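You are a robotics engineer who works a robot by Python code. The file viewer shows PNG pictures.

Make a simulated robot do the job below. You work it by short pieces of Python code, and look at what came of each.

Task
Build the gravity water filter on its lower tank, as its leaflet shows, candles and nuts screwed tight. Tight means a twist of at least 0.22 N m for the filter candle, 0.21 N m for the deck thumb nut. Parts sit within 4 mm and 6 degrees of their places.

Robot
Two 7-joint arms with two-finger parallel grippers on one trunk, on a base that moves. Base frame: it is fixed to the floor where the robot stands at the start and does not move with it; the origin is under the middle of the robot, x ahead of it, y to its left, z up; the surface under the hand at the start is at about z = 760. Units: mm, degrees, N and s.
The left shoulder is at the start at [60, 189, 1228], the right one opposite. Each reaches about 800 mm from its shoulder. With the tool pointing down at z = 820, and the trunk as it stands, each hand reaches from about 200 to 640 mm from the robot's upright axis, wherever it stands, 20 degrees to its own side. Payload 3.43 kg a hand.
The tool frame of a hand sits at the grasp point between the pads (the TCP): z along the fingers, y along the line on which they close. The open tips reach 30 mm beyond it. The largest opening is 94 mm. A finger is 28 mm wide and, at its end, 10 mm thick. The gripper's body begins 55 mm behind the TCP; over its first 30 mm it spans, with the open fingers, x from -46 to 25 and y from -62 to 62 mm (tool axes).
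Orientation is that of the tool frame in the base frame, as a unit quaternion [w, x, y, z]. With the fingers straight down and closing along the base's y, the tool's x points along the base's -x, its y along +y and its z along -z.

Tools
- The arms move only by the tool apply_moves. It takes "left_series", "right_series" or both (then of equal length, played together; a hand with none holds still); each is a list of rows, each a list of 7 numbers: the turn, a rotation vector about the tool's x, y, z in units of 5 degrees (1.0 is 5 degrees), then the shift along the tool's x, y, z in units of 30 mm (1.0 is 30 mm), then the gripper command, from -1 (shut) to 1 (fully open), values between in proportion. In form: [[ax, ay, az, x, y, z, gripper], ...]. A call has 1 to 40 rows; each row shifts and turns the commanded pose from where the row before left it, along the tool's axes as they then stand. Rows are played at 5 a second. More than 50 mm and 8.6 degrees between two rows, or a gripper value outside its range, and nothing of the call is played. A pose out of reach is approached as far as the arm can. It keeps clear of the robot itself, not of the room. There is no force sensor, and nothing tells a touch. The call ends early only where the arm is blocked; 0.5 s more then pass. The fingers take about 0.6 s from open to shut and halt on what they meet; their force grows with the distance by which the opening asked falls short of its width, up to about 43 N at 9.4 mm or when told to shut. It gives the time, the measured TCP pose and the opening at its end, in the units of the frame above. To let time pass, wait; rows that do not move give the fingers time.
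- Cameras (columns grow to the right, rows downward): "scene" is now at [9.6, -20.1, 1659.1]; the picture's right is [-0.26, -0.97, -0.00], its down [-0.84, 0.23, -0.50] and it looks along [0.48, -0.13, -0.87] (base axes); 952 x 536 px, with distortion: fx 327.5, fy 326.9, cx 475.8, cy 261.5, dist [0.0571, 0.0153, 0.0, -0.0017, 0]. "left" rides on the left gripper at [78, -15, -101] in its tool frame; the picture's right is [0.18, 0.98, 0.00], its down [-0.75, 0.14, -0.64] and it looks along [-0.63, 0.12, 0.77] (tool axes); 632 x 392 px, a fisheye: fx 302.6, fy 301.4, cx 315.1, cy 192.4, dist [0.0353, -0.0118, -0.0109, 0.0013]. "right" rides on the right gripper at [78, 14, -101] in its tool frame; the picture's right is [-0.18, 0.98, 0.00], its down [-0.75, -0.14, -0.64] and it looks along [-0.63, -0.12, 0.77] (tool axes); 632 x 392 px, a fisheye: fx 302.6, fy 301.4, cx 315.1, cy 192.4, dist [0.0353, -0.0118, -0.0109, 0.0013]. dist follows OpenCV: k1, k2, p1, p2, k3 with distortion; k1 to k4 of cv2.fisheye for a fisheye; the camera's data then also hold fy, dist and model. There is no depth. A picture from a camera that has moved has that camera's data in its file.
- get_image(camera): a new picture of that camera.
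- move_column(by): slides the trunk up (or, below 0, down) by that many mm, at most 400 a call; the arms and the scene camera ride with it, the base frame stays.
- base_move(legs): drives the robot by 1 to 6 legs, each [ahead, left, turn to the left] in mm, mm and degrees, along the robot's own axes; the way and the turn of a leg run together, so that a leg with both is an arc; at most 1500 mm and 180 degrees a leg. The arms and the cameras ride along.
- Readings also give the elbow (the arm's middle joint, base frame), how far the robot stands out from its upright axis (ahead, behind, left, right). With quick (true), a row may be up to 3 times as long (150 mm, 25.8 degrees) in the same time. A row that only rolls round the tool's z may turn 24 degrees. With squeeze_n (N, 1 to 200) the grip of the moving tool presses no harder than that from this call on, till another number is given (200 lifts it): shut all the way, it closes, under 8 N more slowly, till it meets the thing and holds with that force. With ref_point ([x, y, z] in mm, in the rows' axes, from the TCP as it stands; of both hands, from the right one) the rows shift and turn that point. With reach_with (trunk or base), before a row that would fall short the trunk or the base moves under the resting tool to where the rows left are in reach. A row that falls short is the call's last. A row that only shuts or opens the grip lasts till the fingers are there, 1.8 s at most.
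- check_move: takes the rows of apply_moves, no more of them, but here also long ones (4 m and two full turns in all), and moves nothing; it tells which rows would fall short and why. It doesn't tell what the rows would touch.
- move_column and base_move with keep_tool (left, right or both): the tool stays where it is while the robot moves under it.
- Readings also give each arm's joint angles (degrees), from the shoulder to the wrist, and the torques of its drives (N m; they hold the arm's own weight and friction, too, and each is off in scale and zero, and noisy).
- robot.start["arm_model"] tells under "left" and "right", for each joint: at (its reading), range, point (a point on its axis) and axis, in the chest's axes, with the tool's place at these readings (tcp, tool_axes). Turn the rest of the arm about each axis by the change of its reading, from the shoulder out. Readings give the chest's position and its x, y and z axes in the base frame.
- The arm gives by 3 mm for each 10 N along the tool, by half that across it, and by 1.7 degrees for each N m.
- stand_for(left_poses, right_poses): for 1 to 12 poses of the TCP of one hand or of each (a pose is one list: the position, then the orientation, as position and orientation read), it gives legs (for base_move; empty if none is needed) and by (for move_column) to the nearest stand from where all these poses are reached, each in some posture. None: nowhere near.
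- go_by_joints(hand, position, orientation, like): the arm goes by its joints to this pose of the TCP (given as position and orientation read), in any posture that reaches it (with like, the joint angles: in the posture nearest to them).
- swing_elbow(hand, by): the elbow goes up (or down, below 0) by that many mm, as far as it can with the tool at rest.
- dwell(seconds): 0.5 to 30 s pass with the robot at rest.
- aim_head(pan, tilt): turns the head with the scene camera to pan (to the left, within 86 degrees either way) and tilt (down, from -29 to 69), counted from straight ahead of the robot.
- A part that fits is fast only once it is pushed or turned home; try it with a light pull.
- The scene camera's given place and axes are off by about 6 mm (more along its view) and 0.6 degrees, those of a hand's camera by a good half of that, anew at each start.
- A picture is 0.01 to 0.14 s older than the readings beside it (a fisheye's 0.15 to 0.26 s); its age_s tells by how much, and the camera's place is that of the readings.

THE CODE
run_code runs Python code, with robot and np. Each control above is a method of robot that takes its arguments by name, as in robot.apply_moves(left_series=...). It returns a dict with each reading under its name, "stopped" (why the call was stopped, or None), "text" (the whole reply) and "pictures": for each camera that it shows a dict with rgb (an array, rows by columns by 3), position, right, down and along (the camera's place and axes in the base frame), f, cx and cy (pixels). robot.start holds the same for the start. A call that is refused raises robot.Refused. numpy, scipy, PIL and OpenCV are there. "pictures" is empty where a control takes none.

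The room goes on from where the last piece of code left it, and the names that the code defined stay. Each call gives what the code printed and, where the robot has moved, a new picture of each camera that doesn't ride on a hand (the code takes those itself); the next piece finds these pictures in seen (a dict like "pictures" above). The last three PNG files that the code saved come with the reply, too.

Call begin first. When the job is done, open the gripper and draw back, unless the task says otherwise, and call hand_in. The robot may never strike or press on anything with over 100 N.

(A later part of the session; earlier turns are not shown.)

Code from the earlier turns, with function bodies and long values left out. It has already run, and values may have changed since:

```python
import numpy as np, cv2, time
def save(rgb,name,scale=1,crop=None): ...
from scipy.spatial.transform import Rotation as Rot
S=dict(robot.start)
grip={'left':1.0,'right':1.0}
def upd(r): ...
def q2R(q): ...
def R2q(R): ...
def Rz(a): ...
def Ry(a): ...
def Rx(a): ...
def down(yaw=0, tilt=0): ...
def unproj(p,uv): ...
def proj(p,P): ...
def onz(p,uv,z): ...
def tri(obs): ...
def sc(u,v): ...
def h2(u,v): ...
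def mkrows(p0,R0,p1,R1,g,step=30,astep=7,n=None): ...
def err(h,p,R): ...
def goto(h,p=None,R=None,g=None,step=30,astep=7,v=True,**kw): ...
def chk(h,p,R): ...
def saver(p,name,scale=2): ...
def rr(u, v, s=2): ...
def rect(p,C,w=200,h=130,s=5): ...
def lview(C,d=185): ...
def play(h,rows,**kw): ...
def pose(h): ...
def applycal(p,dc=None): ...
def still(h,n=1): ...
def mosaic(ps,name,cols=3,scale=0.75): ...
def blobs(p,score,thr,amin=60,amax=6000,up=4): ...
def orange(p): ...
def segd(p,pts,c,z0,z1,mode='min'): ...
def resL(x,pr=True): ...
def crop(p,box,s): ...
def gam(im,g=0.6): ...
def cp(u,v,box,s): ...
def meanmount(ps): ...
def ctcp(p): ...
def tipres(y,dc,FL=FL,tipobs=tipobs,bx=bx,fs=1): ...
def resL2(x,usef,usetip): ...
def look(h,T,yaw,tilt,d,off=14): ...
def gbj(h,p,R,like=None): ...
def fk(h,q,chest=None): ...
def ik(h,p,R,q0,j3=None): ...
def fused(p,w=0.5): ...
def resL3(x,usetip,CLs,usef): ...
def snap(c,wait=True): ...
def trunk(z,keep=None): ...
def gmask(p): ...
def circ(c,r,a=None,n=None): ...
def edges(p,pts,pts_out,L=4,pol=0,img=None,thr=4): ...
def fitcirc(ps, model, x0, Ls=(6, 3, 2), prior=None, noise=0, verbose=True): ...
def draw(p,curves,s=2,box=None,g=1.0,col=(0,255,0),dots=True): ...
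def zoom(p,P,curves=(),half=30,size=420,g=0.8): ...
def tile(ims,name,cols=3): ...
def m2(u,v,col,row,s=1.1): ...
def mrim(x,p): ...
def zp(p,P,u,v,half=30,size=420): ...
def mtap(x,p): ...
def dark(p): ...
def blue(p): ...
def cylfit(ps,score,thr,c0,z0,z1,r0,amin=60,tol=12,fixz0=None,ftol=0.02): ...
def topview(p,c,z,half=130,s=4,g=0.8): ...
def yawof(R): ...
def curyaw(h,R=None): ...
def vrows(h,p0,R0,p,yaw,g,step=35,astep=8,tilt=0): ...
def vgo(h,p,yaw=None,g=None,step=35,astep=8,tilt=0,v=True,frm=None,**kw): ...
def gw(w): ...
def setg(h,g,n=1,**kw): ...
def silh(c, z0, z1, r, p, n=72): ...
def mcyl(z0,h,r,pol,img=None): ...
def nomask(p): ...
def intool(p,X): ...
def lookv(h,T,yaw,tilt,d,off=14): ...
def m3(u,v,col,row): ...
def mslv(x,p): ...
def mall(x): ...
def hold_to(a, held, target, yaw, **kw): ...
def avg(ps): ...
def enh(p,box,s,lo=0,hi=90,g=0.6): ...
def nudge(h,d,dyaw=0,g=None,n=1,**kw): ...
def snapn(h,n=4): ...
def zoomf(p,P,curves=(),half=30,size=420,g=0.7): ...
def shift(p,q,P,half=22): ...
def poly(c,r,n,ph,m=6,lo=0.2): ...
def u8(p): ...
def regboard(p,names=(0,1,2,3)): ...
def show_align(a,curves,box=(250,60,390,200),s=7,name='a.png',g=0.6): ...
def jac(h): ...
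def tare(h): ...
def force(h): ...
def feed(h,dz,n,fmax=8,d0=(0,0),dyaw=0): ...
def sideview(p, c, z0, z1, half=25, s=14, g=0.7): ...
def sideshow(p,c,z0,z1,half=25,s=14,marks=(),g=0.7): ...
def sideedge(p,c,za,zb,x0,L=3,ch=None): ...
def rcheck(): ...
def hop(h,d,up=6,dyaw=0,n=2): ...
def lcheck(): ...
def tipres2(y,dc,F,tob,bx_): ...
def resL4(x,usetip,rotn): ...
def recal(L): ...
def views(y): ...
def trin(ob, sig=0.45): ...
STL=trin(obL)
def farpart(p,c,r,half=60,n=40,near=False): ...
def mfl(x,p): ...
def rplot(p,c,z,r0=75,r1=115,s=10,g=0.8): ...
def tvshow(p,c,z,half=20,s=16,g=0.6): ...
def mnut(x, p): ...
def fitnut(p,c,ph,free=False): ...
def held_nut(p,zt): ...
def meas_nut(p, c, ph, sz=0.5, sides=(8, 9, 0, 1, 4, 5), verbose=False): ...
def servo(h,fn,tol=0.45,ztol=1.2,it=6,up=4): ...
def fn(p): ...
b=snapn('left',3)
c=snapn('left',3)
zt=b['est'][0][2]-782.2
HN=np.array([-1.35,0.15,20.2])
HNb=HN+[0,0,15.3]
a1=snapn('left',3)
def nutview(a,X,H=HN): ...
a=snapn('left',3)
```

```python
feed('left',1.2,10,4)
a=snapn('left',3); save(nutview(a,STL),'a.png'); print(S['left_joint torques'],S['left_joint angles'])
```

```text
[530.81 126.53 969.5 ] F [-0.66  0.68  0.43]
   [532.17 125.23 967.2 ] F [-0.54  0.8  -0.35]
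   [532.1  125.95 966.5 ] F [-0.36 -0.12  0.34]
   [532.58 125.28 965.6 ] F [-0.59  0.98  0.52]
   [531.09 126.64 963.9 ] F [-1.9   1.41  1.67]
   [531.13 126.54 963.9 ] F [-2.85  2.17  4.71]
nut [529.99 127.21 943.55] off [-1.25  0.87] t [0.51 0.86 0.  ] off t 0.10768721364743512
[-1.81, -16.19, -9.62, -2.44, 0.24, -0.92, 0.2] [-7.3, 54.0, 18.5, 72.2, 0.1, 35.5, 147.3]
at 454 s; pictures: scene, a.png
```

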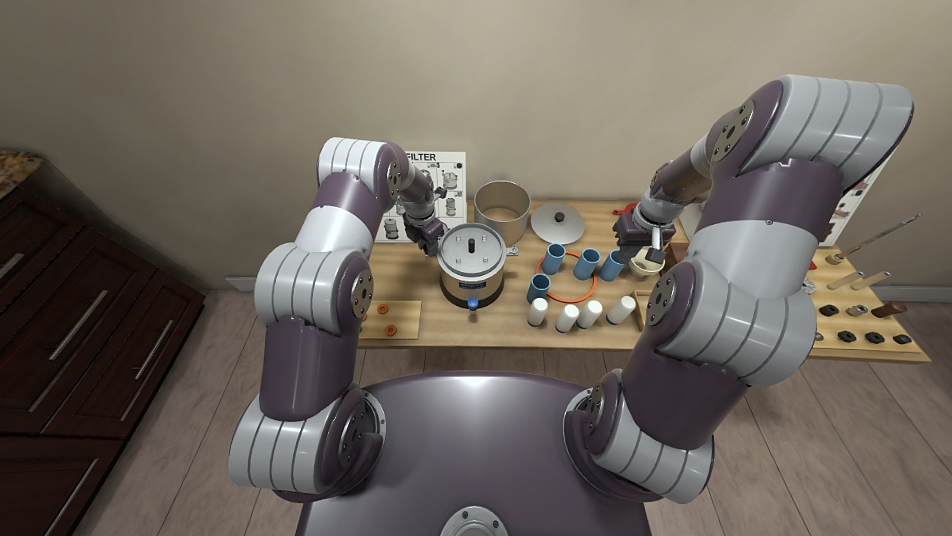

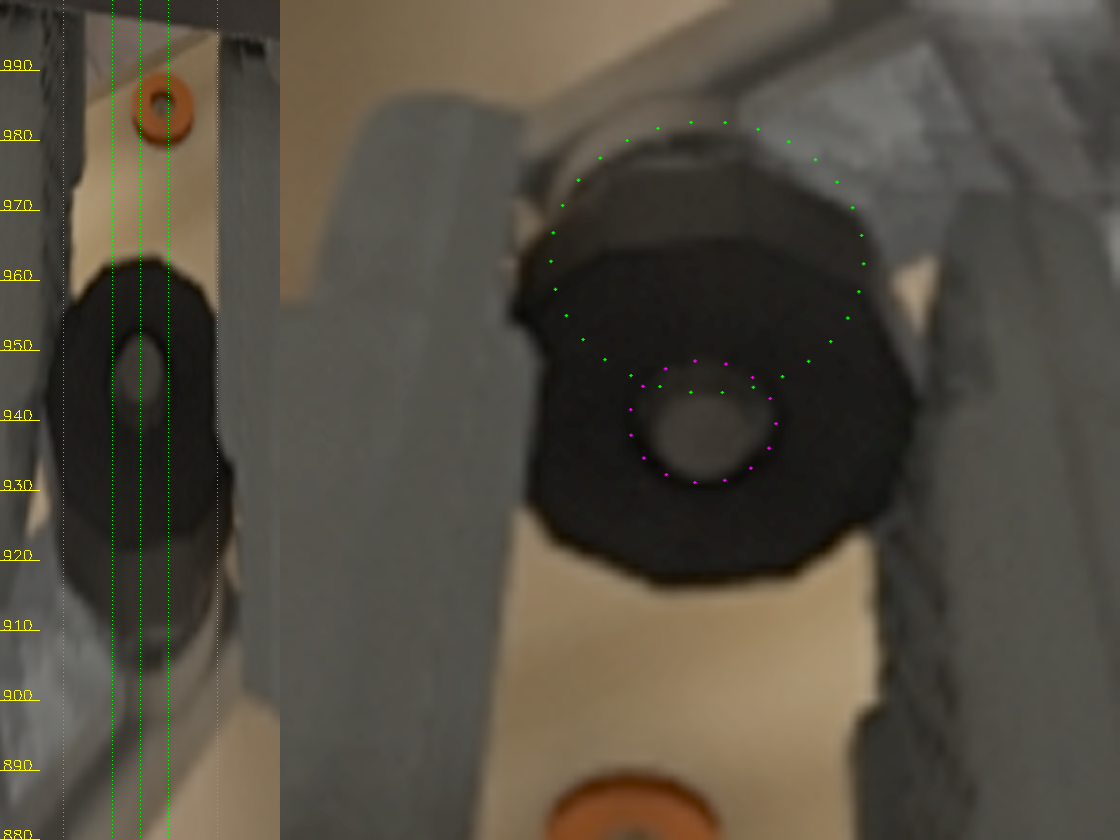

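```python
def turn(h,dyaw,c=(0,0),d=(0,0,0),astep=8,g=None,**kw):
    # rotate by dyaw about the vertical through tool point c, and shift by d (work frame)
    n=max(1,int(np.ceil(abs(dyaw)/astep))); R=pose(h)[1]; rows=[]
    rv=np.array([0,0,-dyaw/n]); dR=Rot.from_rotvec(rv,degrees=True).as_matrix(); c=np.array([c[0],c[1],0.])
    for i in range(n):
        v=(c-dR@c)+R.T@(np.array(d,float)/n); rows.append([*map(float,rv/5),*map(float,v/30),grip[h] if g is None else g]); R=R@dR
    return play(h,rows,**kw)
T7={'left':0.19,'right':0.0}
def tq(h): # tightening (clockwise from above) torque
    return (T7[h]-S[h+'_joint torques'][6]) if h=='left' else (S[h+'_joint torques'][6]-T7[h])
def screw(h,total,step=30,c=(0,0),fz=4,tmax=0.15,gain=0.07):
    done=0
    while done<total:
        F=force(h); j7=S[h+'_joint angles'][6]
        room=(j7+165) if h=='left' else (165-j7)
        s=min(step,total-done,room)
        if s<2: print('wrist at its end'); return 'end'
        d=np.r_[np.clip(F[:2]*gain,-.5,.5),np.clip((F[2]-fz)*0.25,-1.2,1.2)]
        r=turn(h,-s,c,d); done+=s
        print('  yaw %.0f'%curyaw(h),pose(h)[0],'F',force(h),'tq %.2f'%tq(h),'w',S[h+'_gripper_width'])
        if r.get('bad'): return 'bad'
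        if tq(h)>tmax: return 'tight'
    return 'done'
print(screw('left',150,15,(-0.8,0.1)))
a=snapn('left',3); save(nutview(a,STL),'a.png')
```

```text
yaw 125 [531.03 126.51 963.8 ] F [-1.82  1.74  4.91] tq 0.07 w 26.9
  yaw 110 [530.98 126.38 963.7 ] F [-1.79  1.91  4.87] tq 0.08 w 26.9
  yaw 95 [530.85 126.44 963.7 ] F [-0.77 -0.98  1.99] tq 0.06 w 26.9
  yaw 80 [530.75 126.4  963.6 ] F [-0.7  -1.11  4.5 ] tq 0.04 w 26.9
  yaw 65 [530.72 126.49 963.6 ] F [-0.75 -0.89  4.4 ] tq 0.04 w 26.9
  yaw 50 [530.68 126.05 964.6 ] F [ 2.03 -1.09  2.29] tq 0.08 w 26.9
  yaw 35 [530.68 126.05 964.6 ] F [0.97 0.94 4.91] tq 0.04 w 26.9
  yaw 20 [530.73 126.18 964.5 ] F [ 2.01 -1.18  3.15] tq 0.03 w 26.9
  yaw 5 [530.6  126.24 964.5 ] F [ 1.29 -1.2   4.48] tq 0.08 w 26.9
  yaw -10 [530.66 126.37 964.4 ] F [ 1.21 -1.31  2.54] tq 0.05 w 26.9
done
nut [531.79 126.31 943.85] off [ 0.55 -0.03] t [-0.01 -1.    0.  ] off t 0.019918781888906882
at 462 s; pictures: scene, a.png
```

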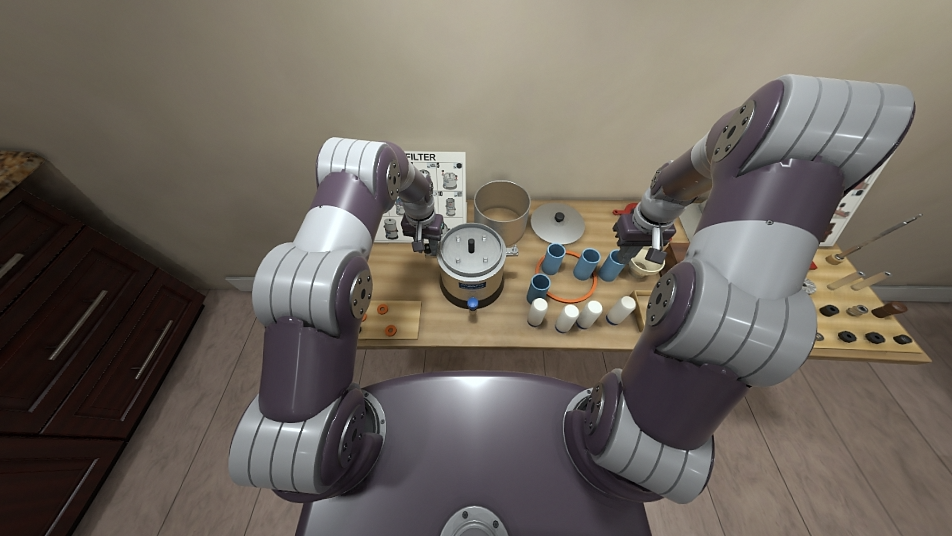

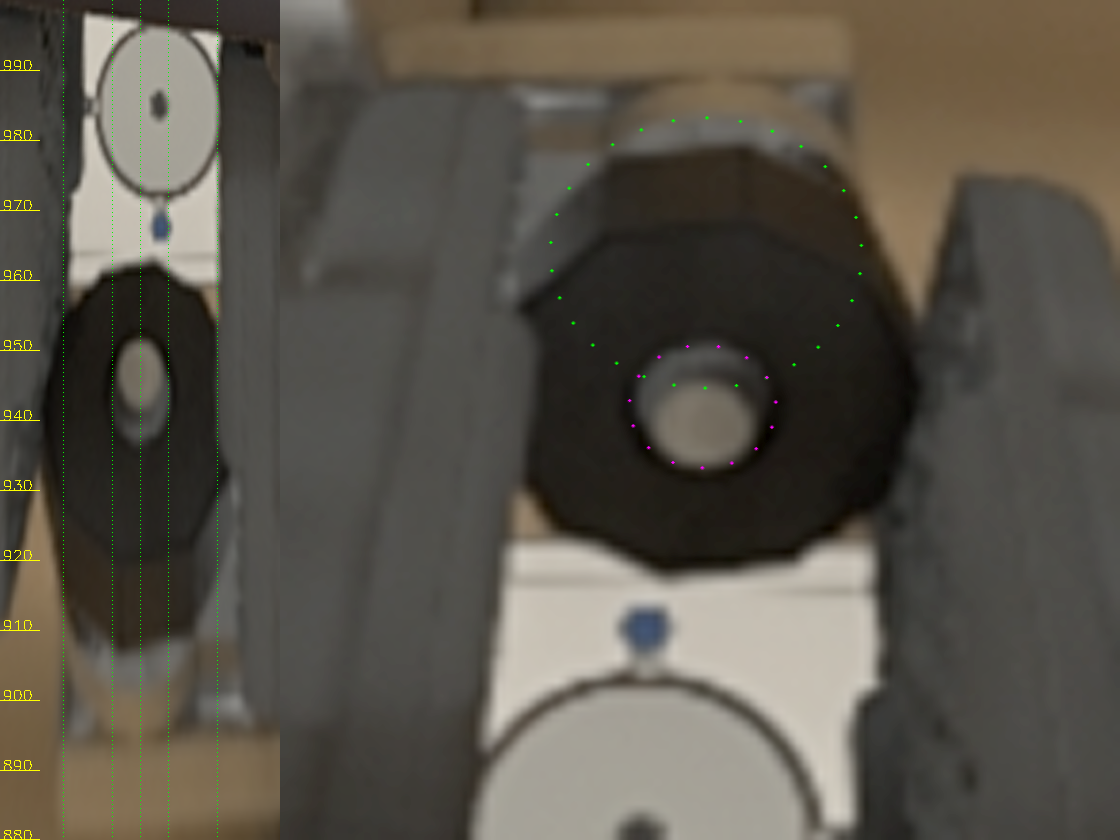

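```python
print(screw('left',200,20,(-0.3,0.1),fz=3))
a=snapn('left',3); save(nutview(a,STL),'a.png')
```

```text
yaw -30 [530.72 126.49 964.4 ] F [ 1.4  -1.76  2.56] tq 0.09 w 26.9
  yaw -50 [530.68 126.59 964.3 ] F [ 2.71 -1.26  3.43] tq 0.05 w 26.9
  yaw -70 [530.87 126.66 964.2 ] F [ 0.93 -1.48  3.2 ] tq 0.00 w 26.9
  yaw -90 [530.96 126.7  964.1 ] F [ 1.21 -1.74  2.89] tq 0.08 w 26.9
  yaw -110 [531.37 126.75 963.3 ] F [ 1.07 -1.47  2.9 ] tq 0.03 w 26.9
  yaw -130 [531.41 126.65 963.2 ] F [1.49 0.72 3.09] tq 0.09 w 26.9
  yaw -150 [531.54 126.59 963.1 ] F [1.32 0.49 3.02] tq 0.09 w 26.9
  yaw -170 [531.57 126.5  963.1 ] F [0.73 1.25 3.03] tq 0.07 w 26.9
  yaw -172 [531.57 126.5  963.1 ] F [ 0.51 -0.19  3.23] tq 0.07 w 26.9
wrist at its end
end
nut [529.46 126.18 942.7 ] off [-1.78 -0.16] t [-0.3   0.95  0.  ] off t 0.3748128037556014
at 470 s; pictures: scene, a.png
```

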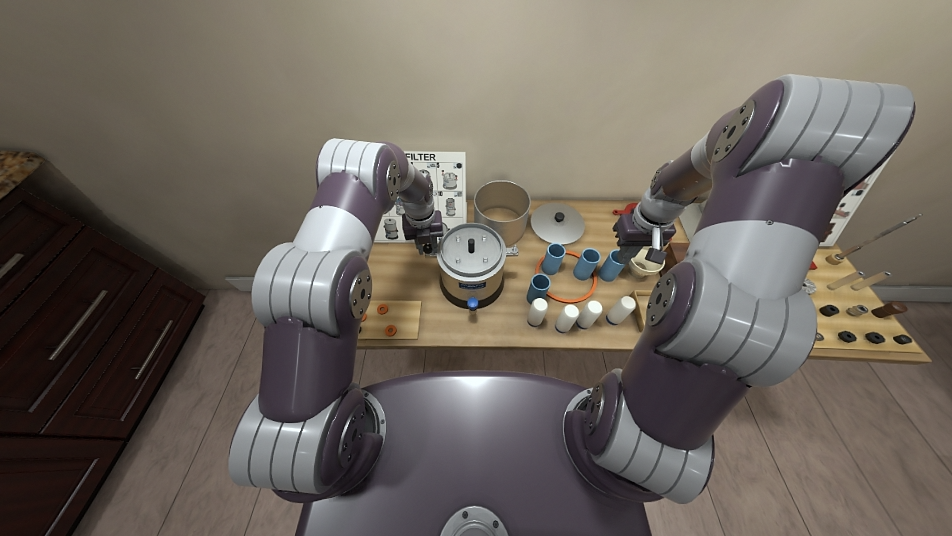

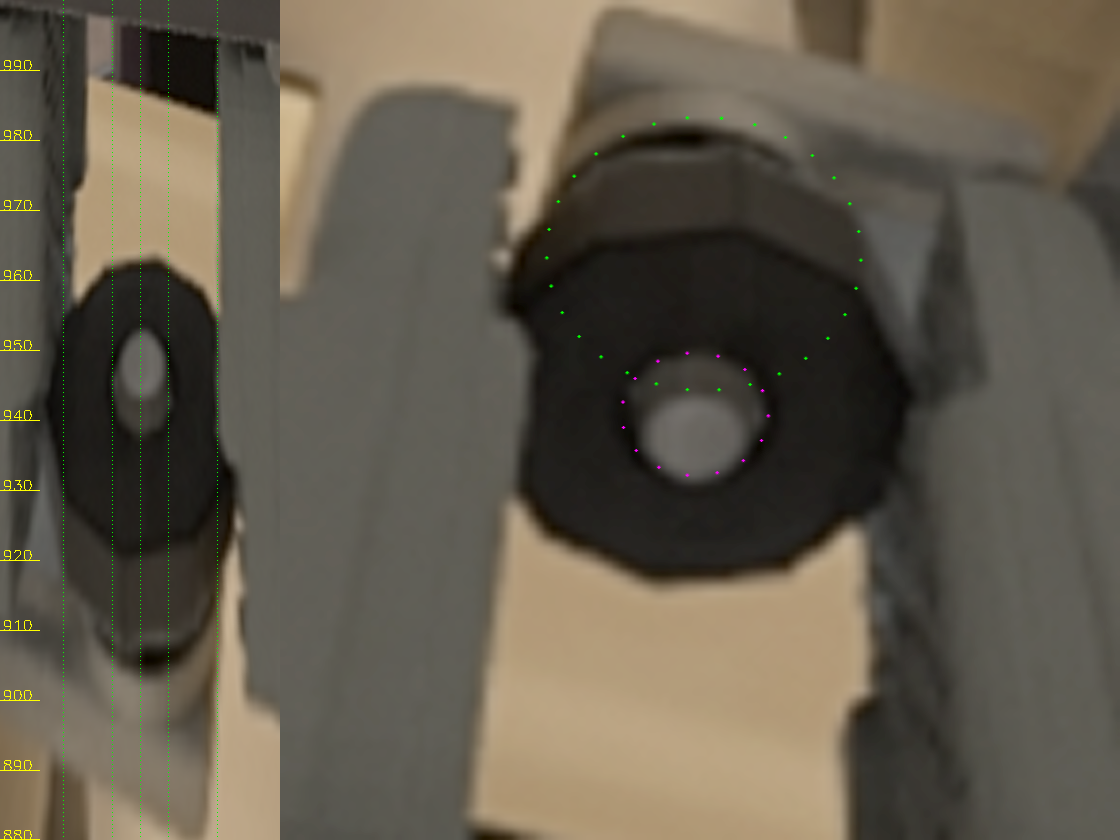

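```python
def regrip(h,back,wopen,sq,lift=0.9):
    F=force(h); nudge(h,[F[0]*.1,F[1]*.1,np.clip(F[2]*0.3,-1,2)])
    setg(h,gw(wopen),squeeze_n=200)
    r=turn(h,back,astep=20); tare(h); t0=S[h+'_joint torques'][6]
    w=setg(h,-1,squeeze_n=sq); print('regrip w',w,pose(h)[0],'F',force(h),'j7',S[h+'_joint angles'][6],'t7',t0,S[h+'_joint torques'][6])
for k in range(3):
    regrip('left',324,34,25)
    res=screw('left',330,20,(0,0),fz=2.5,tmax=0.16)
    print(res)
    if res!='end' and res!='done': break
a=snapn('left',3); save(nutview(a,STL),'a.png')
```

```text
regrip w 26.9 [531.8  127.02 963.9 ] F [ 0.09 -0.55 -0.21] j7 159.3 t7 0.18 0.14
  yaw 132 [531.95 127.18 963.8 ] F [ 0.05 -2.35  0.99] tq 0.04 w 26.9
  yaw 112 [532.05 127.22 963.7 ] F [-0.19 -0.59  2.47] tq 0.03 w 26.9
  yaw 91 [532.14 127.25 963.7 ] F [ 0.24 -0.13  2.29] tq 0.00 w 26.9
  yaw 71 [532.27 127.2  963.6 ] F [ 0.63 -0.54  2.51] tq 0.04 w 26.9
  yaw 51 [532.36 127.23 963.5 ] F [ 0.24 -2.13  2.19] tq 0.04 w 26.9
  yaw 32 [532.4  127.14 963.5 ] F [ 0.49 -3.33  1.83] tq 0.05 w 26.9
  yaw 12 [530.18 126.5  963.7 ] F [ 0.6  -0.7   2.73] tq 0.12 w 26.9
  yaw -8 [530.22 126.41 963.6 ] F [ 0.08 -1.41  2.55] tq 0.01 w 26.9
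  yaw -28 [530.25 126.32 963.6 ] F [ 0.52 -3.46  2.17] tq 0.07 w 26.9
  yaw -49 [530.19 126.19 963.5 ] F [ 0.26 -0.92  2.45] tq 0.06 w 26.9
  yaw -68 [530.1  126.15 963.4 ] F [ 0.02 -0.47  2.61] tq 0.06 w 26.9
  yaw -88 [529.91 126.08 963.3 ] F [ 0.64 -0.58  1.94] tq 0.06 w 26.9
  yaw -109 [529.82 126.04 963.3 ] F [ 0.32 -0.54  2.44] tq 0.03 w 26.9
  yaw -129 [529.79 126.14 963.2 ] F [-2.45 -0.36  3.61] tq 0.04 w 26.9
  yaw -148 [531.02 125.43 962.9 ] F [-1.84 -0.89  0.17] tq 0.05 w 26.9
  yaw -168 [530.89 125.49 962.9 ] F [-2.21 -0.51  2.79] tq 0.00 w 26.9
  yaw -173 [530.95 125.62 962.8 ] F [-3.37 -0.47  3.02] tq 0.03 w 26.9
wrist at its end
end
regrip w 26.7 [531.92 127.28 964.  ] F [-0.3  -0.74  1.19] j7 158.7 t7 0.13 0.11
  yaw 131 [531.92 127.28 963.9 ] F [-0.68 -1.48  2.19] tq 0.06 w 26.6
  yaw 111 [531.82 127.24 963.9 ] F [ 0.12 -0.82  2.01] tq 0.04 w 26.6
  yaw 91 [531.82 127.24 963.8 ] F [ 0.21 -0.54  2.07] tq 0.04 w 26.6
  yaw 71 [531.73 127.2  963.7 ] F [-0.61 -1.25  3.04] tq -0.01 w 26.6
  yaw 51 [531.7 127.3 963.6] F [ 0.1  -0.76  2.17] tq 0.07 w 26.6
  yaw 31 [531.7 127.3 963.6] F [ 0.04 -0.75  1.7 ] tq 0.08 w 26.6
  yaw 11 [531.57 127.36 963.5 ] F [ 0.21 -1.33  1.71] tq 0.04 w 26.6
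  yaw -9 [531.47 127.32 962.3 ] F [ 0.04 -1.39  1.72] tq 0.05 w 26.6
  yaw -29 [531.44 127.41 962.3 ] F [ 0.19 -1.06  2.22] tq -0.03 w 26.6
  yaw -49 [531.53 127.45 962.2 ] F [ 0.4  -0.84  1.88] tq 0.06 w 26.6
  yaw -69 [531.53 127.45 962.1 ] F [ 0.42 -1.19  1.97] tq 0.03 w 26.6
  yaw -89 [531.62 127.48 962.1 ] F [-0.14 -0.86  2.93] tq 0.05 w 26.6
  yaw -109 [531.62 127.48 962.  ] F [ 0.   -0.79  1.76] tq 0.10 w 26.6
  yaw -129 [531.66 127.39 961.9 ] F [-0.75 -0.82  2.97] tq 0.06 w 26.6
  yaw -149 [531.75 127.43 961.9 ] F [-0.29 -0.63  2.49] tq 0.05 w 26.6
  yaw -169 [531.75 127.43 961.8 ] F [2.04 0.   2.71] tq 0.05 w 26.6
  yaw -172 [531.75 127.43 961.8 ] F [ 0.91 -1.09  1.95] tq 0.11 w 26.6
wrist at its end
end
regrip w 26.5 [531.64 127.17 961.6 ] F [ 0.18 -0.59 -1.2 ] j7 159.4 t7 0.18 0.16
  yaw 131 [531.79 127.33 961.6 ] F [-0.91 -0.84  2.17] tq 0.07 w 26.5
  yaw 112 [531.88 127.37 961.5 ] F [ 0.33 -0.87  1.3 ] tq 0.06 w 26.5
  yaw 91 [532.01 127.31 961.4 ] F [-0.43 -0.99  2.56] tq 0.05 w 26.5
  yaw 71 [532.01 127.31 961.4 ] F [ 1.02 -0.18  0.71] tq 0.04 w 26.5
  yaw 52 [532.18 127.16 961.3 ] F [ 0.4  -0.45  1.35] tq 0.06 w 26.5
  yaw 31 [532.18 127.16 961.2 ] F [ 0.11 -0.76  2.31] tq -0.03 w 26.5
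  yaw 12 [532.21 127.07 961.1 ] F [-1.47 -0.15  5.5 ] tq 0.12 w 26.5
  yaw -8 [532.21 127.07 961.1 ] F [-0.32 -0.32  1.97] tq 0.09 w 26.5
  yaw -28 [531.31 126.08 960.8 ] F [ 0.54 -0.73 -0.83] tq 0.00 w 26.5
  yaw -49 [531.21 126.04 960.7 ] F [ 0.17 -1.37  1.43] tq 0.03 w 26.5
  yaw -69 [531.21 126.04 960.6 ] F [ 0.23 -0.9   1.  ] tq 0.03 w 26.5
  yaw -89 [531.12 126.01 960.6 ] F [-1.6  -1.12  4.8 ] tq 0.03 w 26.5
  yaw -109 [530.93 125.93 960.5 ] F [-0.22 -1.    2.1 ] tq 0.10 w 26.5
  yaw -129 [530.84 125.9  960.4 ] F [-0.08 -0.17  2.29] tq 0.04 w 26.5
  yaw -148 [531.74 126.35 959.9 ] F [ 0.27 -0.72  2.71] tq 0.11 w 26.5
  yaw -168 [531.76 126.57 959.9 ] F [-0.02  0.48  3.16] tq 0.01 w 26.5
  yaw -172 [531.76 126.57 959.8 ] F [-0.08  0.19  2.92] tq 0.02 w 26.5
wrist at its end
end
nut [529.72 125.83 940.39] off [-1.51 -0.52] t [-0.3   0.95  0.  ] off t -0.04119078142142009
at 533 s; pictures: scene, a.png
```

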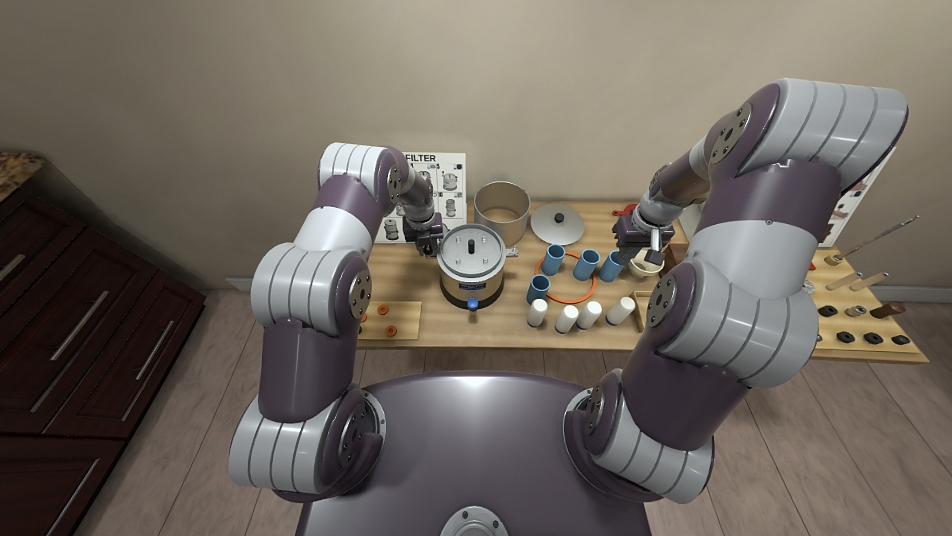

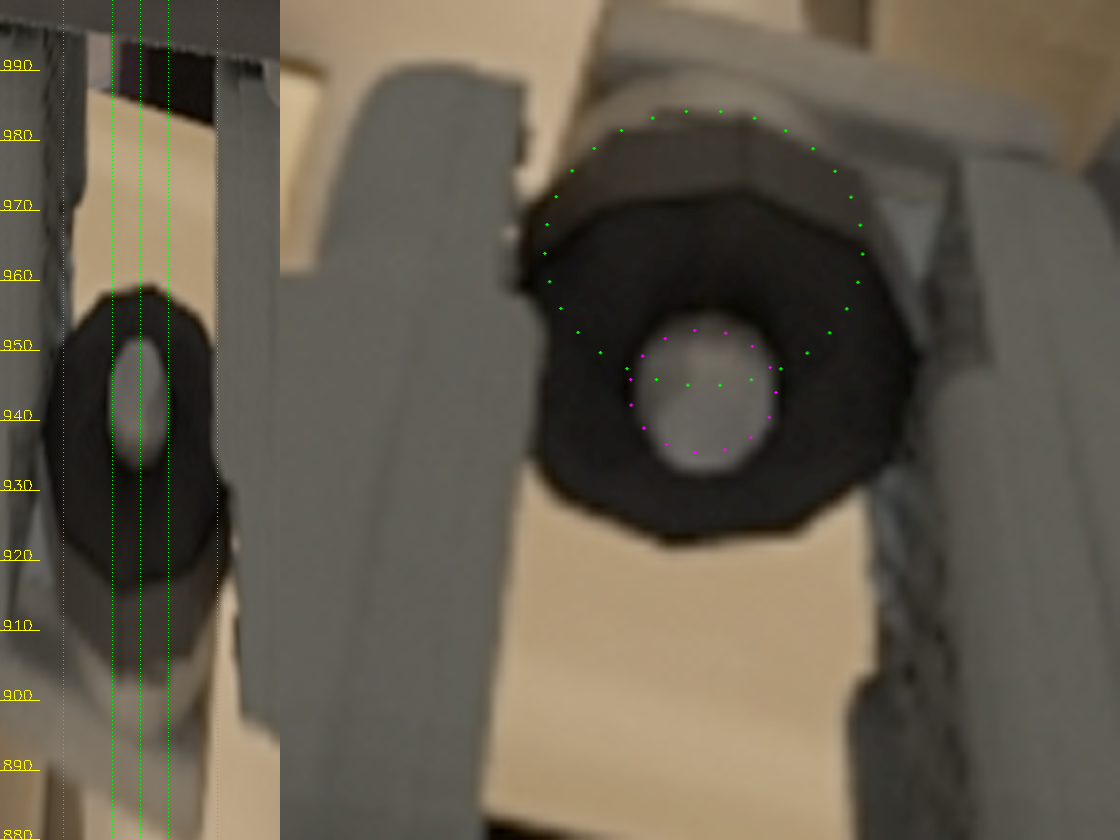

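```python
for k in range(2):
    regrip('left',324,34,25)
    res=screw('left',330,15,(0,0),fz=2,tmax=0.16)
    print(res)
    if res!='end' and res!='done': break
a=snapn('left',3); save(nutview(a,STL),'a.png')
```

```text
regrip w 26.4 [531.36 125.67 961.2 ] F [ 0.37 -0.75 -1.28] j7 159.2 t7 0.16 0.26
  yaw 136 [531.26 125.63 961.1 ] F [-1.39 -1.54  2.72] tq 0.03 w 26.1
  yaw 122 [531.23 125.73 961.  ] F [-0.02 -0.77  2.25] tq 0.03 w 26.1
  yaw 106 [531.23 125.73 961.  ] F [ 0.91 -1.37  0.96] tq 0.05 w 26.1
  yaw 91 [531.23 125.73 960.9 ] F [1.47 1.4  0.69] tq 0.00 w 26.1
  yaw 77 [531.23 125.73 960.8 ] F [1.28 0.49 0.68] tq 0.08 w 26.1
  yaw 61 [531.23 125.73 960.8 ] F [1.21 2.13 1.58] tq 0.05 w 26.1
  yaw 47 [531.32 125.76 960.7 ] F [-0.5   1.54  4.41] tq 0.06 w 26.1
  yaw 31 [531.32 125.76 960.7 ] F [ 0.84 -1.37  1.03] tq 0.11 w 26.1
  yaw 17 [530.93 125.4  961.5 ] F [0.58 0.77 1.22] tq -0.01 w 26.1
  yaw 2 [530.93 125.4  961.5 ] F [-0.95 -0.33  4.84] tq 0.10 w 26.1
  yaw -13 [530.96 125.3  961.4 ] F [0.62 1.56 1.53] tq 0.13 w 26.1
  yaw -28 [530.83 125.36 961.4 ] F [ 1.31 -2.04  0.7 ] tq -0.02 w 26.1
  yaw -43 [530.87 125.27 961.3 ] F [-0.56  0.43  3.62] tq 0.15 w 26.1
  yaw -58 [530.87 125.27 961.2 ] F [ 0.72 -0.82  2.03] tq 0.06 w 26.1
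  yaw -73 [530.74 125.32 961.2 ] F [ 0.95 -1.34  1.16] tq 0.15 w 26.1
  yaw -88 [530.83 125.36 961.2 ] F [-1.13 -0.55  1.47] tq 0.21 w 26.1
tight
nut [531.16 124.41 940.67] off [-0.07 -1.93] t [-0.98 -0.2   0.  ] off t 0.45659977247330585
at 550 s; pictures: scene, a.png
```

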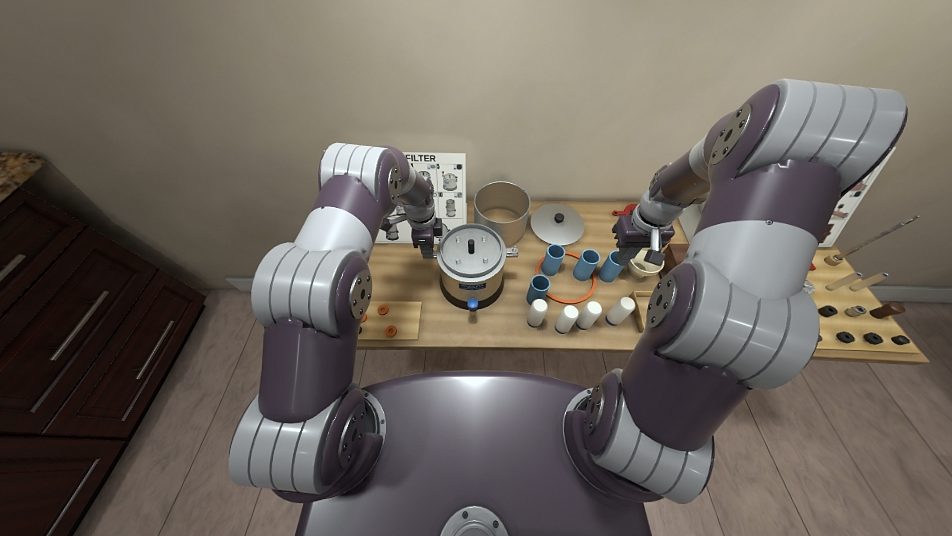

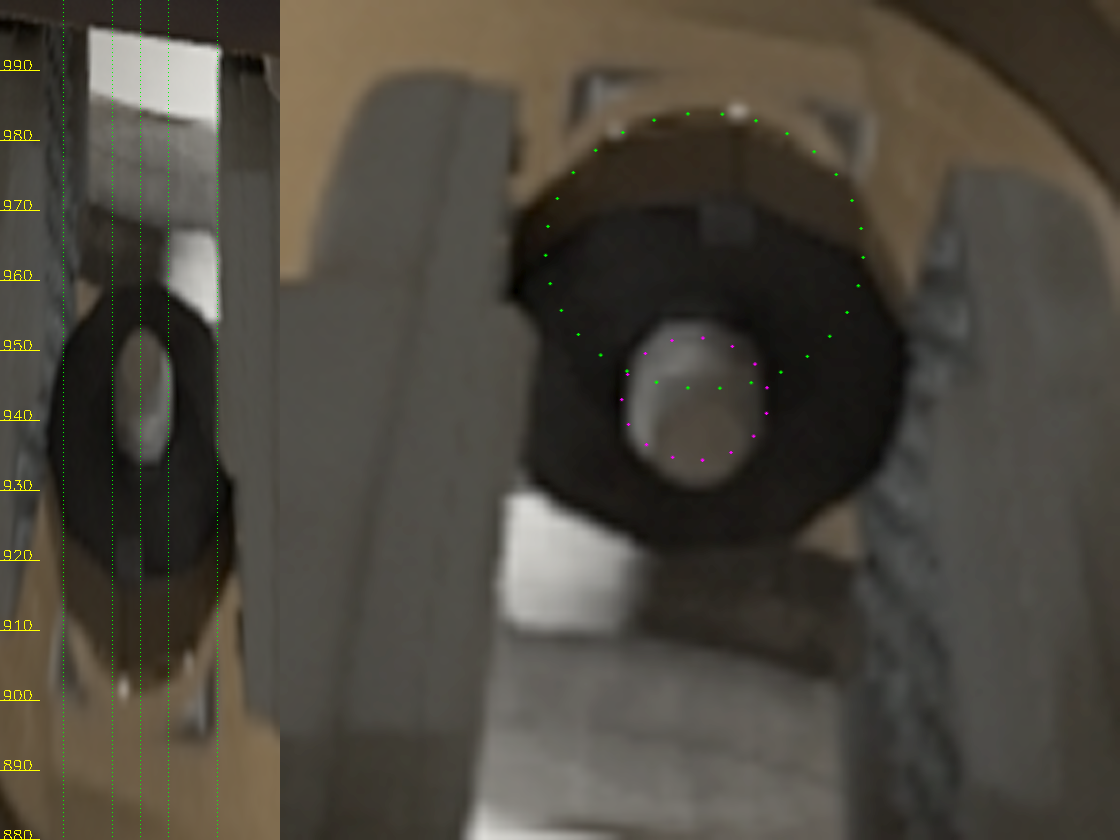

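```python
def tqavg(h,n=4):
    v=[tq(h)]
    for i in range(n-1): upd(robot.dwell(seconds=0.5)); v.append(tq(h))
    return np.array(v)
print(tqavg('left',5))
def tighten(h,target,step=8,maxn=12,c=(0,0),fz=2):
    for i in range(maxn):
        j7=S[h+'_joint angles'][6]; room=(j7+167) if h=='left' else (167-j7)
        if room<step: return 'end'
        F=force(h); d=np.r_[np.clip(F[:2]*0.06,-.4,.4),np.clip((F[2]-fz)*0.15,-.6,.6)]
        turn(h,-step,c,d); v=tqavg(h,3)
        print('  yaw %.1f'%curyaw(h),'j7',S[h+'_joint angles'][6],'z %.1f'%pose(h)[0][2],'F',force(h),'tq',v,'w',S[h+'_gripper_width'])
        if v.mean()>target: return 'tight'
    return 'done'
print(tighten('left',0.40))
```

```text
[ 0.12 -0.02  0.12  0.13  0.08]
  yaw -96.2 j7 -88.6 z 961.2 F [-1.17  2.42  3.77] tq [0.3  0.16 0.11] w 26.1
  yaw -104.2 j7 -96.5 z 961.1 F [-1.15  2.06  3.49] tq [0.22 0.19 0.18] w 26.1
  yaw -112.1 j7 -104.4 z 961.0 F [0.2  1.44 1.78] tq [0.28 0.16 0.11] w 26.1
  yaw -120.2 j7 -112.9 z 961.0 F [ 0.52 -1.44  1.73] tq [0.3  0.24 0.15] w 26.1
  yaw -128.1 j7 -120.5 z 961.0 F [0.84 1.05 1.28] tq [0.37 0.16 0.16] w 26.1
  yaw -136.4 j7 -128.8 z 961.0 F [-3.16 -1.81  2.65] tq [0.37 0.28 0.07] w 26.1
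  yaw -143.9 j7 -136.3 z 961.0 F [ 0.43 -1.32  1.28] tq [0.4  0.22 0.21] w 26.1
  yaw -152.1 j7 -144.4 z 961.0 F [ 0.51 -1.55  1.23] tq [0.48 0.22 0.21] w 26.1
  yaw -160.1 j7 -152.5 z 960.0 F [ 1.49 -1.12  1.62] tq [0.37 0.12 0.19] w 26.5
  yaw -168.3 j7 -160.8 z 959.8 F [ 0.73 -1.39  2.21] tq [0.17 0.24 0.09] w 26.8
end
at 568 s; pictures: scene
```

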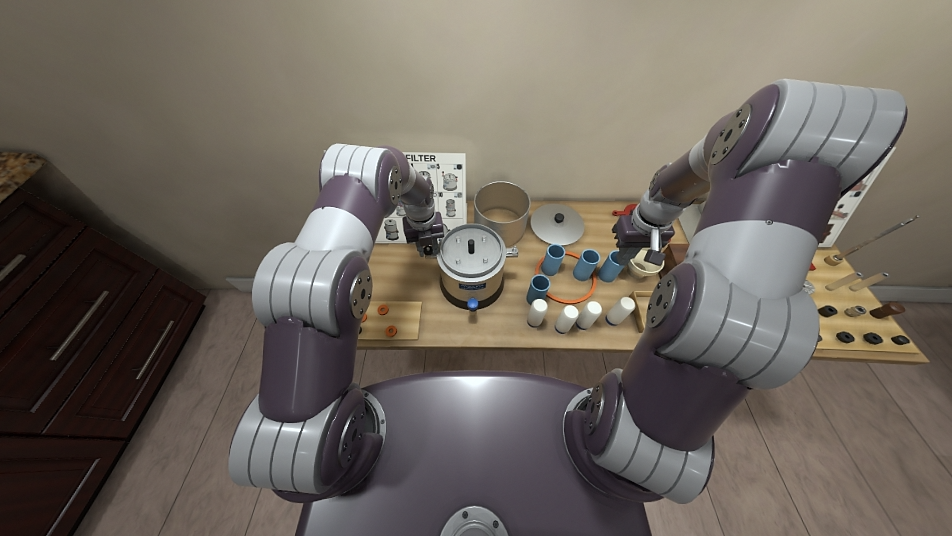

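```python
a_prev=a; a=snapn('left',3)
def nutphase(p,X):
    P,R=p['est']; yaw=yawof(R); best=None
    for ph in (-12,0,12):
        x=meas_nut(p,[X[0],X[1],938.8],yaw+ph,sz=1.0,verbose=True)
        print('   phase vs hand',(x[3]-yaw+18)%36-18,'world',x[3]%36,'top',x[:3])
nutphase(a_prev,STL); nutphase(a,STL)
save(np.hstack([tvshow(p,STL[:2],938.8,20,g=0.5) for p in (a_prev,a)]),'a.png')
```

```text
fit [531.43 124.17 938.42 -89.21] n 24 med px 0.1 inl 1.0
   phase vs hand -0.9397418915448981 world 18.79386233341829 top [531.43 124.17 938.42]
fit [531.4  124.25 938.53 -88.61] n 23 med px 0.11 inl 1.0
   phase vs hand -0.34639076876878505 world 19.387213456194402 top [531.4  124.25 938.53]
fit [531.39 124.37 938.74 -90.39] n 26 med px 0.11 inl 1.0
   phase vs hand -2.126908702074033 world 17.606695522889154 top [531.39 124.37 938.74]
fit [ 530.11  125.16  938.77 -186.34] n 26 med px 0.22 inl 1.0
   phase vs hand -17.999998502694012 world 29.65986817755612 top [530.11 125.16 938.77]
fit [ 529.88  125.26  938.42 -157.05] n 31 med px 0.14 inl 0.97
   phase vs hand 11.287372243306436 world 22.94723892355657 top [529.88 125.26 938.42]
fit [ 529.84  125.25  938.36 -157.33] n 31 med px 0.14 inl 1.0
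   phase vs hand 11.01281998157026 world 22.672686661820393 top [529.84 125.25 938.36]
at 568 s; pictures: scene, a.png
```

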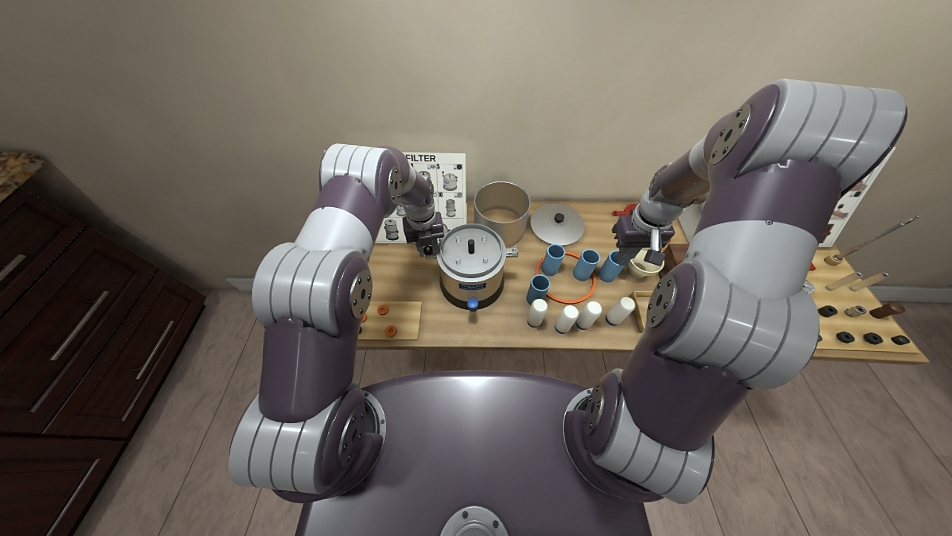

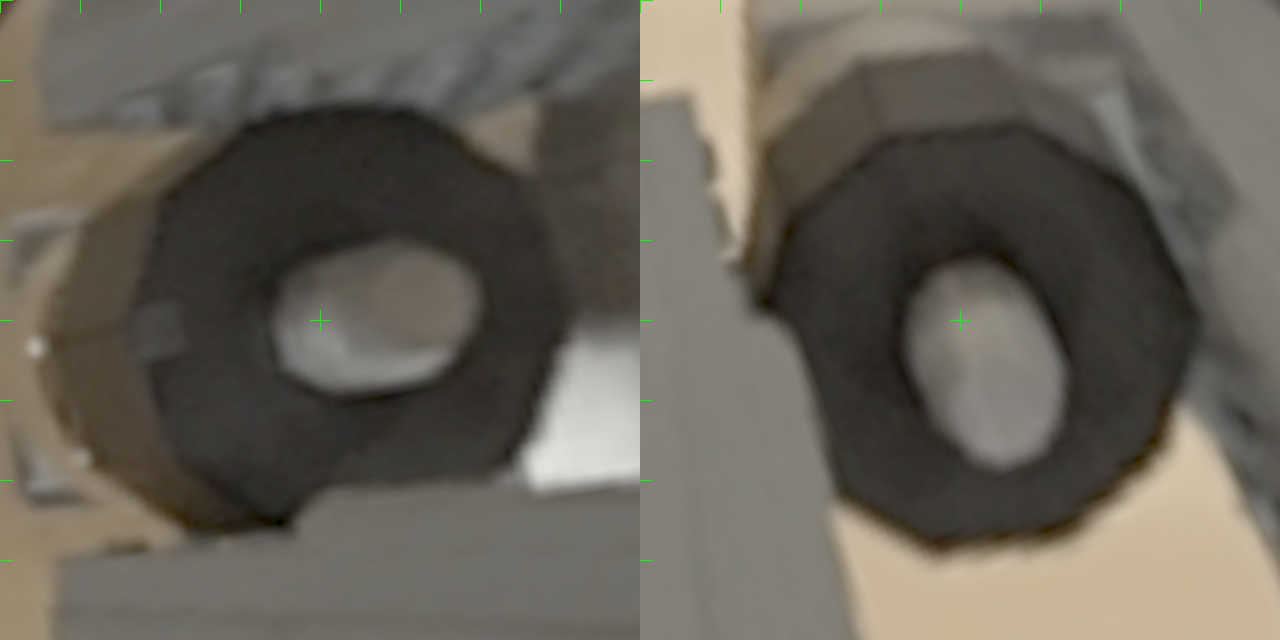

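```python
F=force('left'); setg('left',gw(34),squeeze_n=200); turn('left',11+144,astep=20,d=(0,0,-1)); tare('left'); 
print('zero',tqavg('left',4))
print(setg('left',-1,squeeze_n=200),pose('left')[0],force('left')); a0=snapn('left',2)
for i in range(4):
    turn('left',-4,astep=4); print('yaw %.1f'%curyaw('left'),'tq %.2f'%tq('left'),S['left_gripper_width'],force('left'))
a=snapn('left',2)
for p in (a0,a):
    yaw=yawof(p['est'][1]); x=meas_nut(p,[STL[0],STL[1],938.6],yaw+1,sz=1.0); print(yaw,x)
```

```text
zero [0.06 0.07 0.04 0.04]
26.4 [532.58 125.28 959.3 ] [-0.76  1.64  1.21]
yaw -16.2 tq 0.52 26.4 [-0.56  0.69 -0.19]
yaw -20.6 tq 0.43 26.5 [-1.4  -2.71  0.83]
yaw -24.5 tq 0.48 26.5 [-1.57 -3.15 -0.16]
yaw -29.1 tq 0.36 26.4 [-0.46  0.68  0.41]
-13.380739592799763 [532.51 126.36 937.94 -13.41]
-29.16245074264821 [532.88 125.36 938.45 -21.02]
at 577 s; pictures: scene
```

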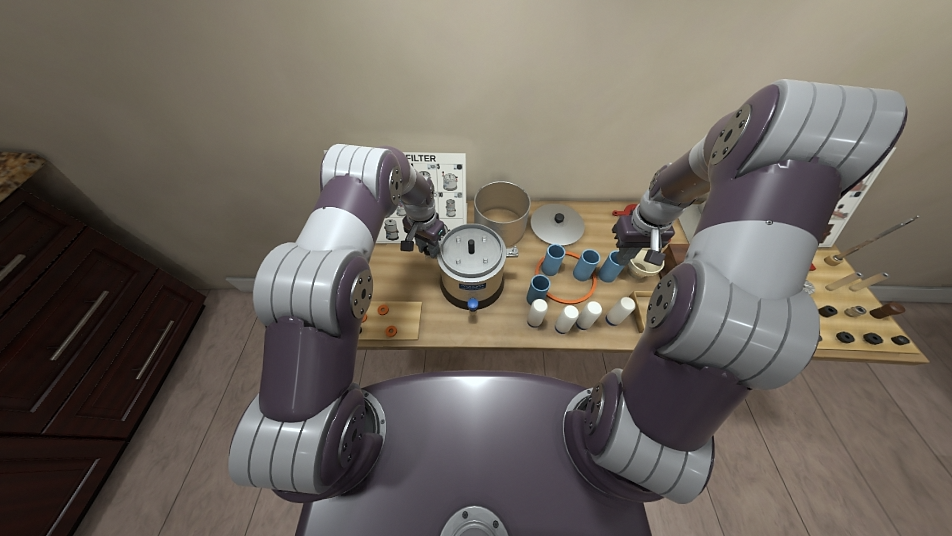

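```python
T7['left']=0.14
setg('left',gw(38),squeeze_n=200); nudge('left',[0,0,45],n=3)
vgo('left',[420,300,1010],0,v=False)
vgo('right',[380,-380,1000],0,v=False)
trunk(1100,'right')
vgo('left',[363,336,835],0,g=gw(38))
a=snapn('left',3); print(a['est'][0]); save(tvshow(a,[363,336],782.2,22),'a.png'); save(draw(u8(a),[],3,(150,0,480,230),0.8),'b.png')
```

```text
trunk 1103.8 None [421.9  300.02 845.5 ] [ 379.61 -381.71 1000.4 ]
left at [363.92 335.82 833.5 ] err [ 0.92 -0.18 -1.5 ] [0.   0.   0.15] w 37.9 j [26.4, 25.0, 37.9, 100.4, 0.4, 16.6, -26.5]
[362.9  336.31 833.64]
at 586 s; pictures: scene, a.png, b.png
```

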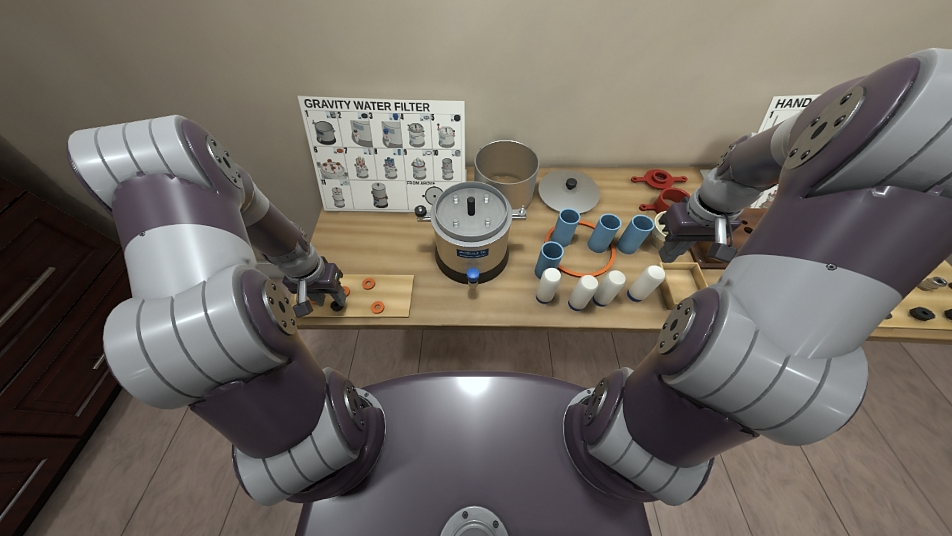

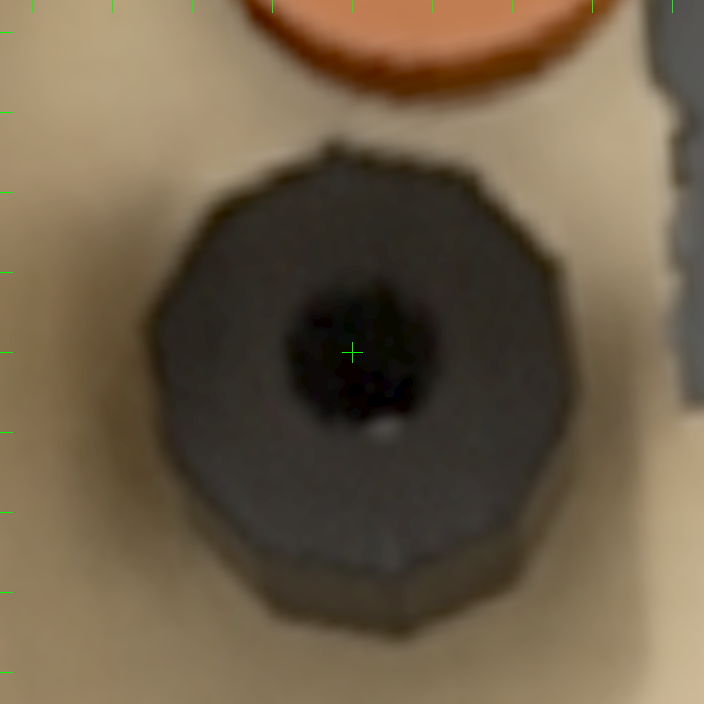

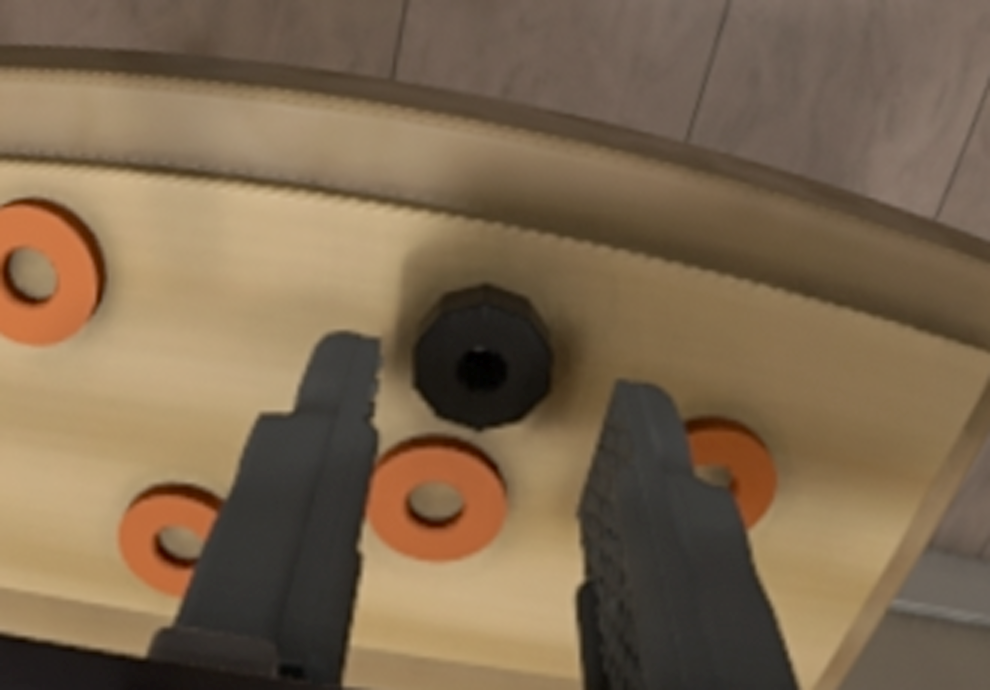

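```python
def meas_nut(p,c,ph,sz=0.3,sides=(8,9,0,1,4,5),verbose=False):
    yaw=yawof(p['est'][1])
    def m(x,q):
        k=np.round((x[3]-yaw)/36); f=x[3]-36*k
        V=poly(x[:3],13.25,10,f,5); Vo=poly(x[:3],14.25,10,f,5)
        return [(V[5*i:5*i+5],Vo[5*i:5*i+5],0) for i in sides]
    return fitcirc([nomask(p)],m,[*c,ph],(4,2.5,1.5),prior=lambda x:[(x[2]-c[2])/sz],verbose=verbose)
x=meas_nut(a,[362,335.3,783.7],7.5,verbose=True)
vgo('left',[x[0],x[1],803],x[3],g=gw(34),frm=a['est'],step=10)
def fn(p):
    y=meas_nut(p,[x[0],x[1],783.7],x[3]); return y[:3]+[0,0,19]-p['est'][0]
servo('left',fn,tol=0.7,it=4)
print(setg('left',-1,squeeze_n=25)); b=snapn('left',3); print(b['est'][0],S['left_gripper_width'])
y=meas_nut(b,[x[0],x[1],783.7],x[3],verbose=True); HN=intool(b,y[:3]); print(HN)
nudge('left',[0,0,40],n=3); c=snapn('left',3); zt=HN[2]
save(np.hstack([tvshow(p,p['est'][0][:2],p['est'][0][2]-zt,20) for p in (b,c)]),'a.png')
```

```text
fit [361.54 335.25 783.69   7.06] n 21 med px 0.03 inl 1.0
left at [360.68 333.94 802.6 ] err [-0.86 -1.31 -0.4 ] [ 0.03 -0.11  0.04] w 33.6 j [26.3, 29.7, 39.8, 97.9, 0.6, 12.5, -19.5]
   servo err [ 1.08  0.56 -0.24]
   servo err [ 0.57 -0.11 -0.4 ]
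27.0
[362.11 336.16 803.14] 27.0
fit [362.44 336.28 783.69   5.03] n 25 med px 0.15 inl 1.0
[-0.3   0.07 19.45]
at 592 s; pictures: scene, a.png
```

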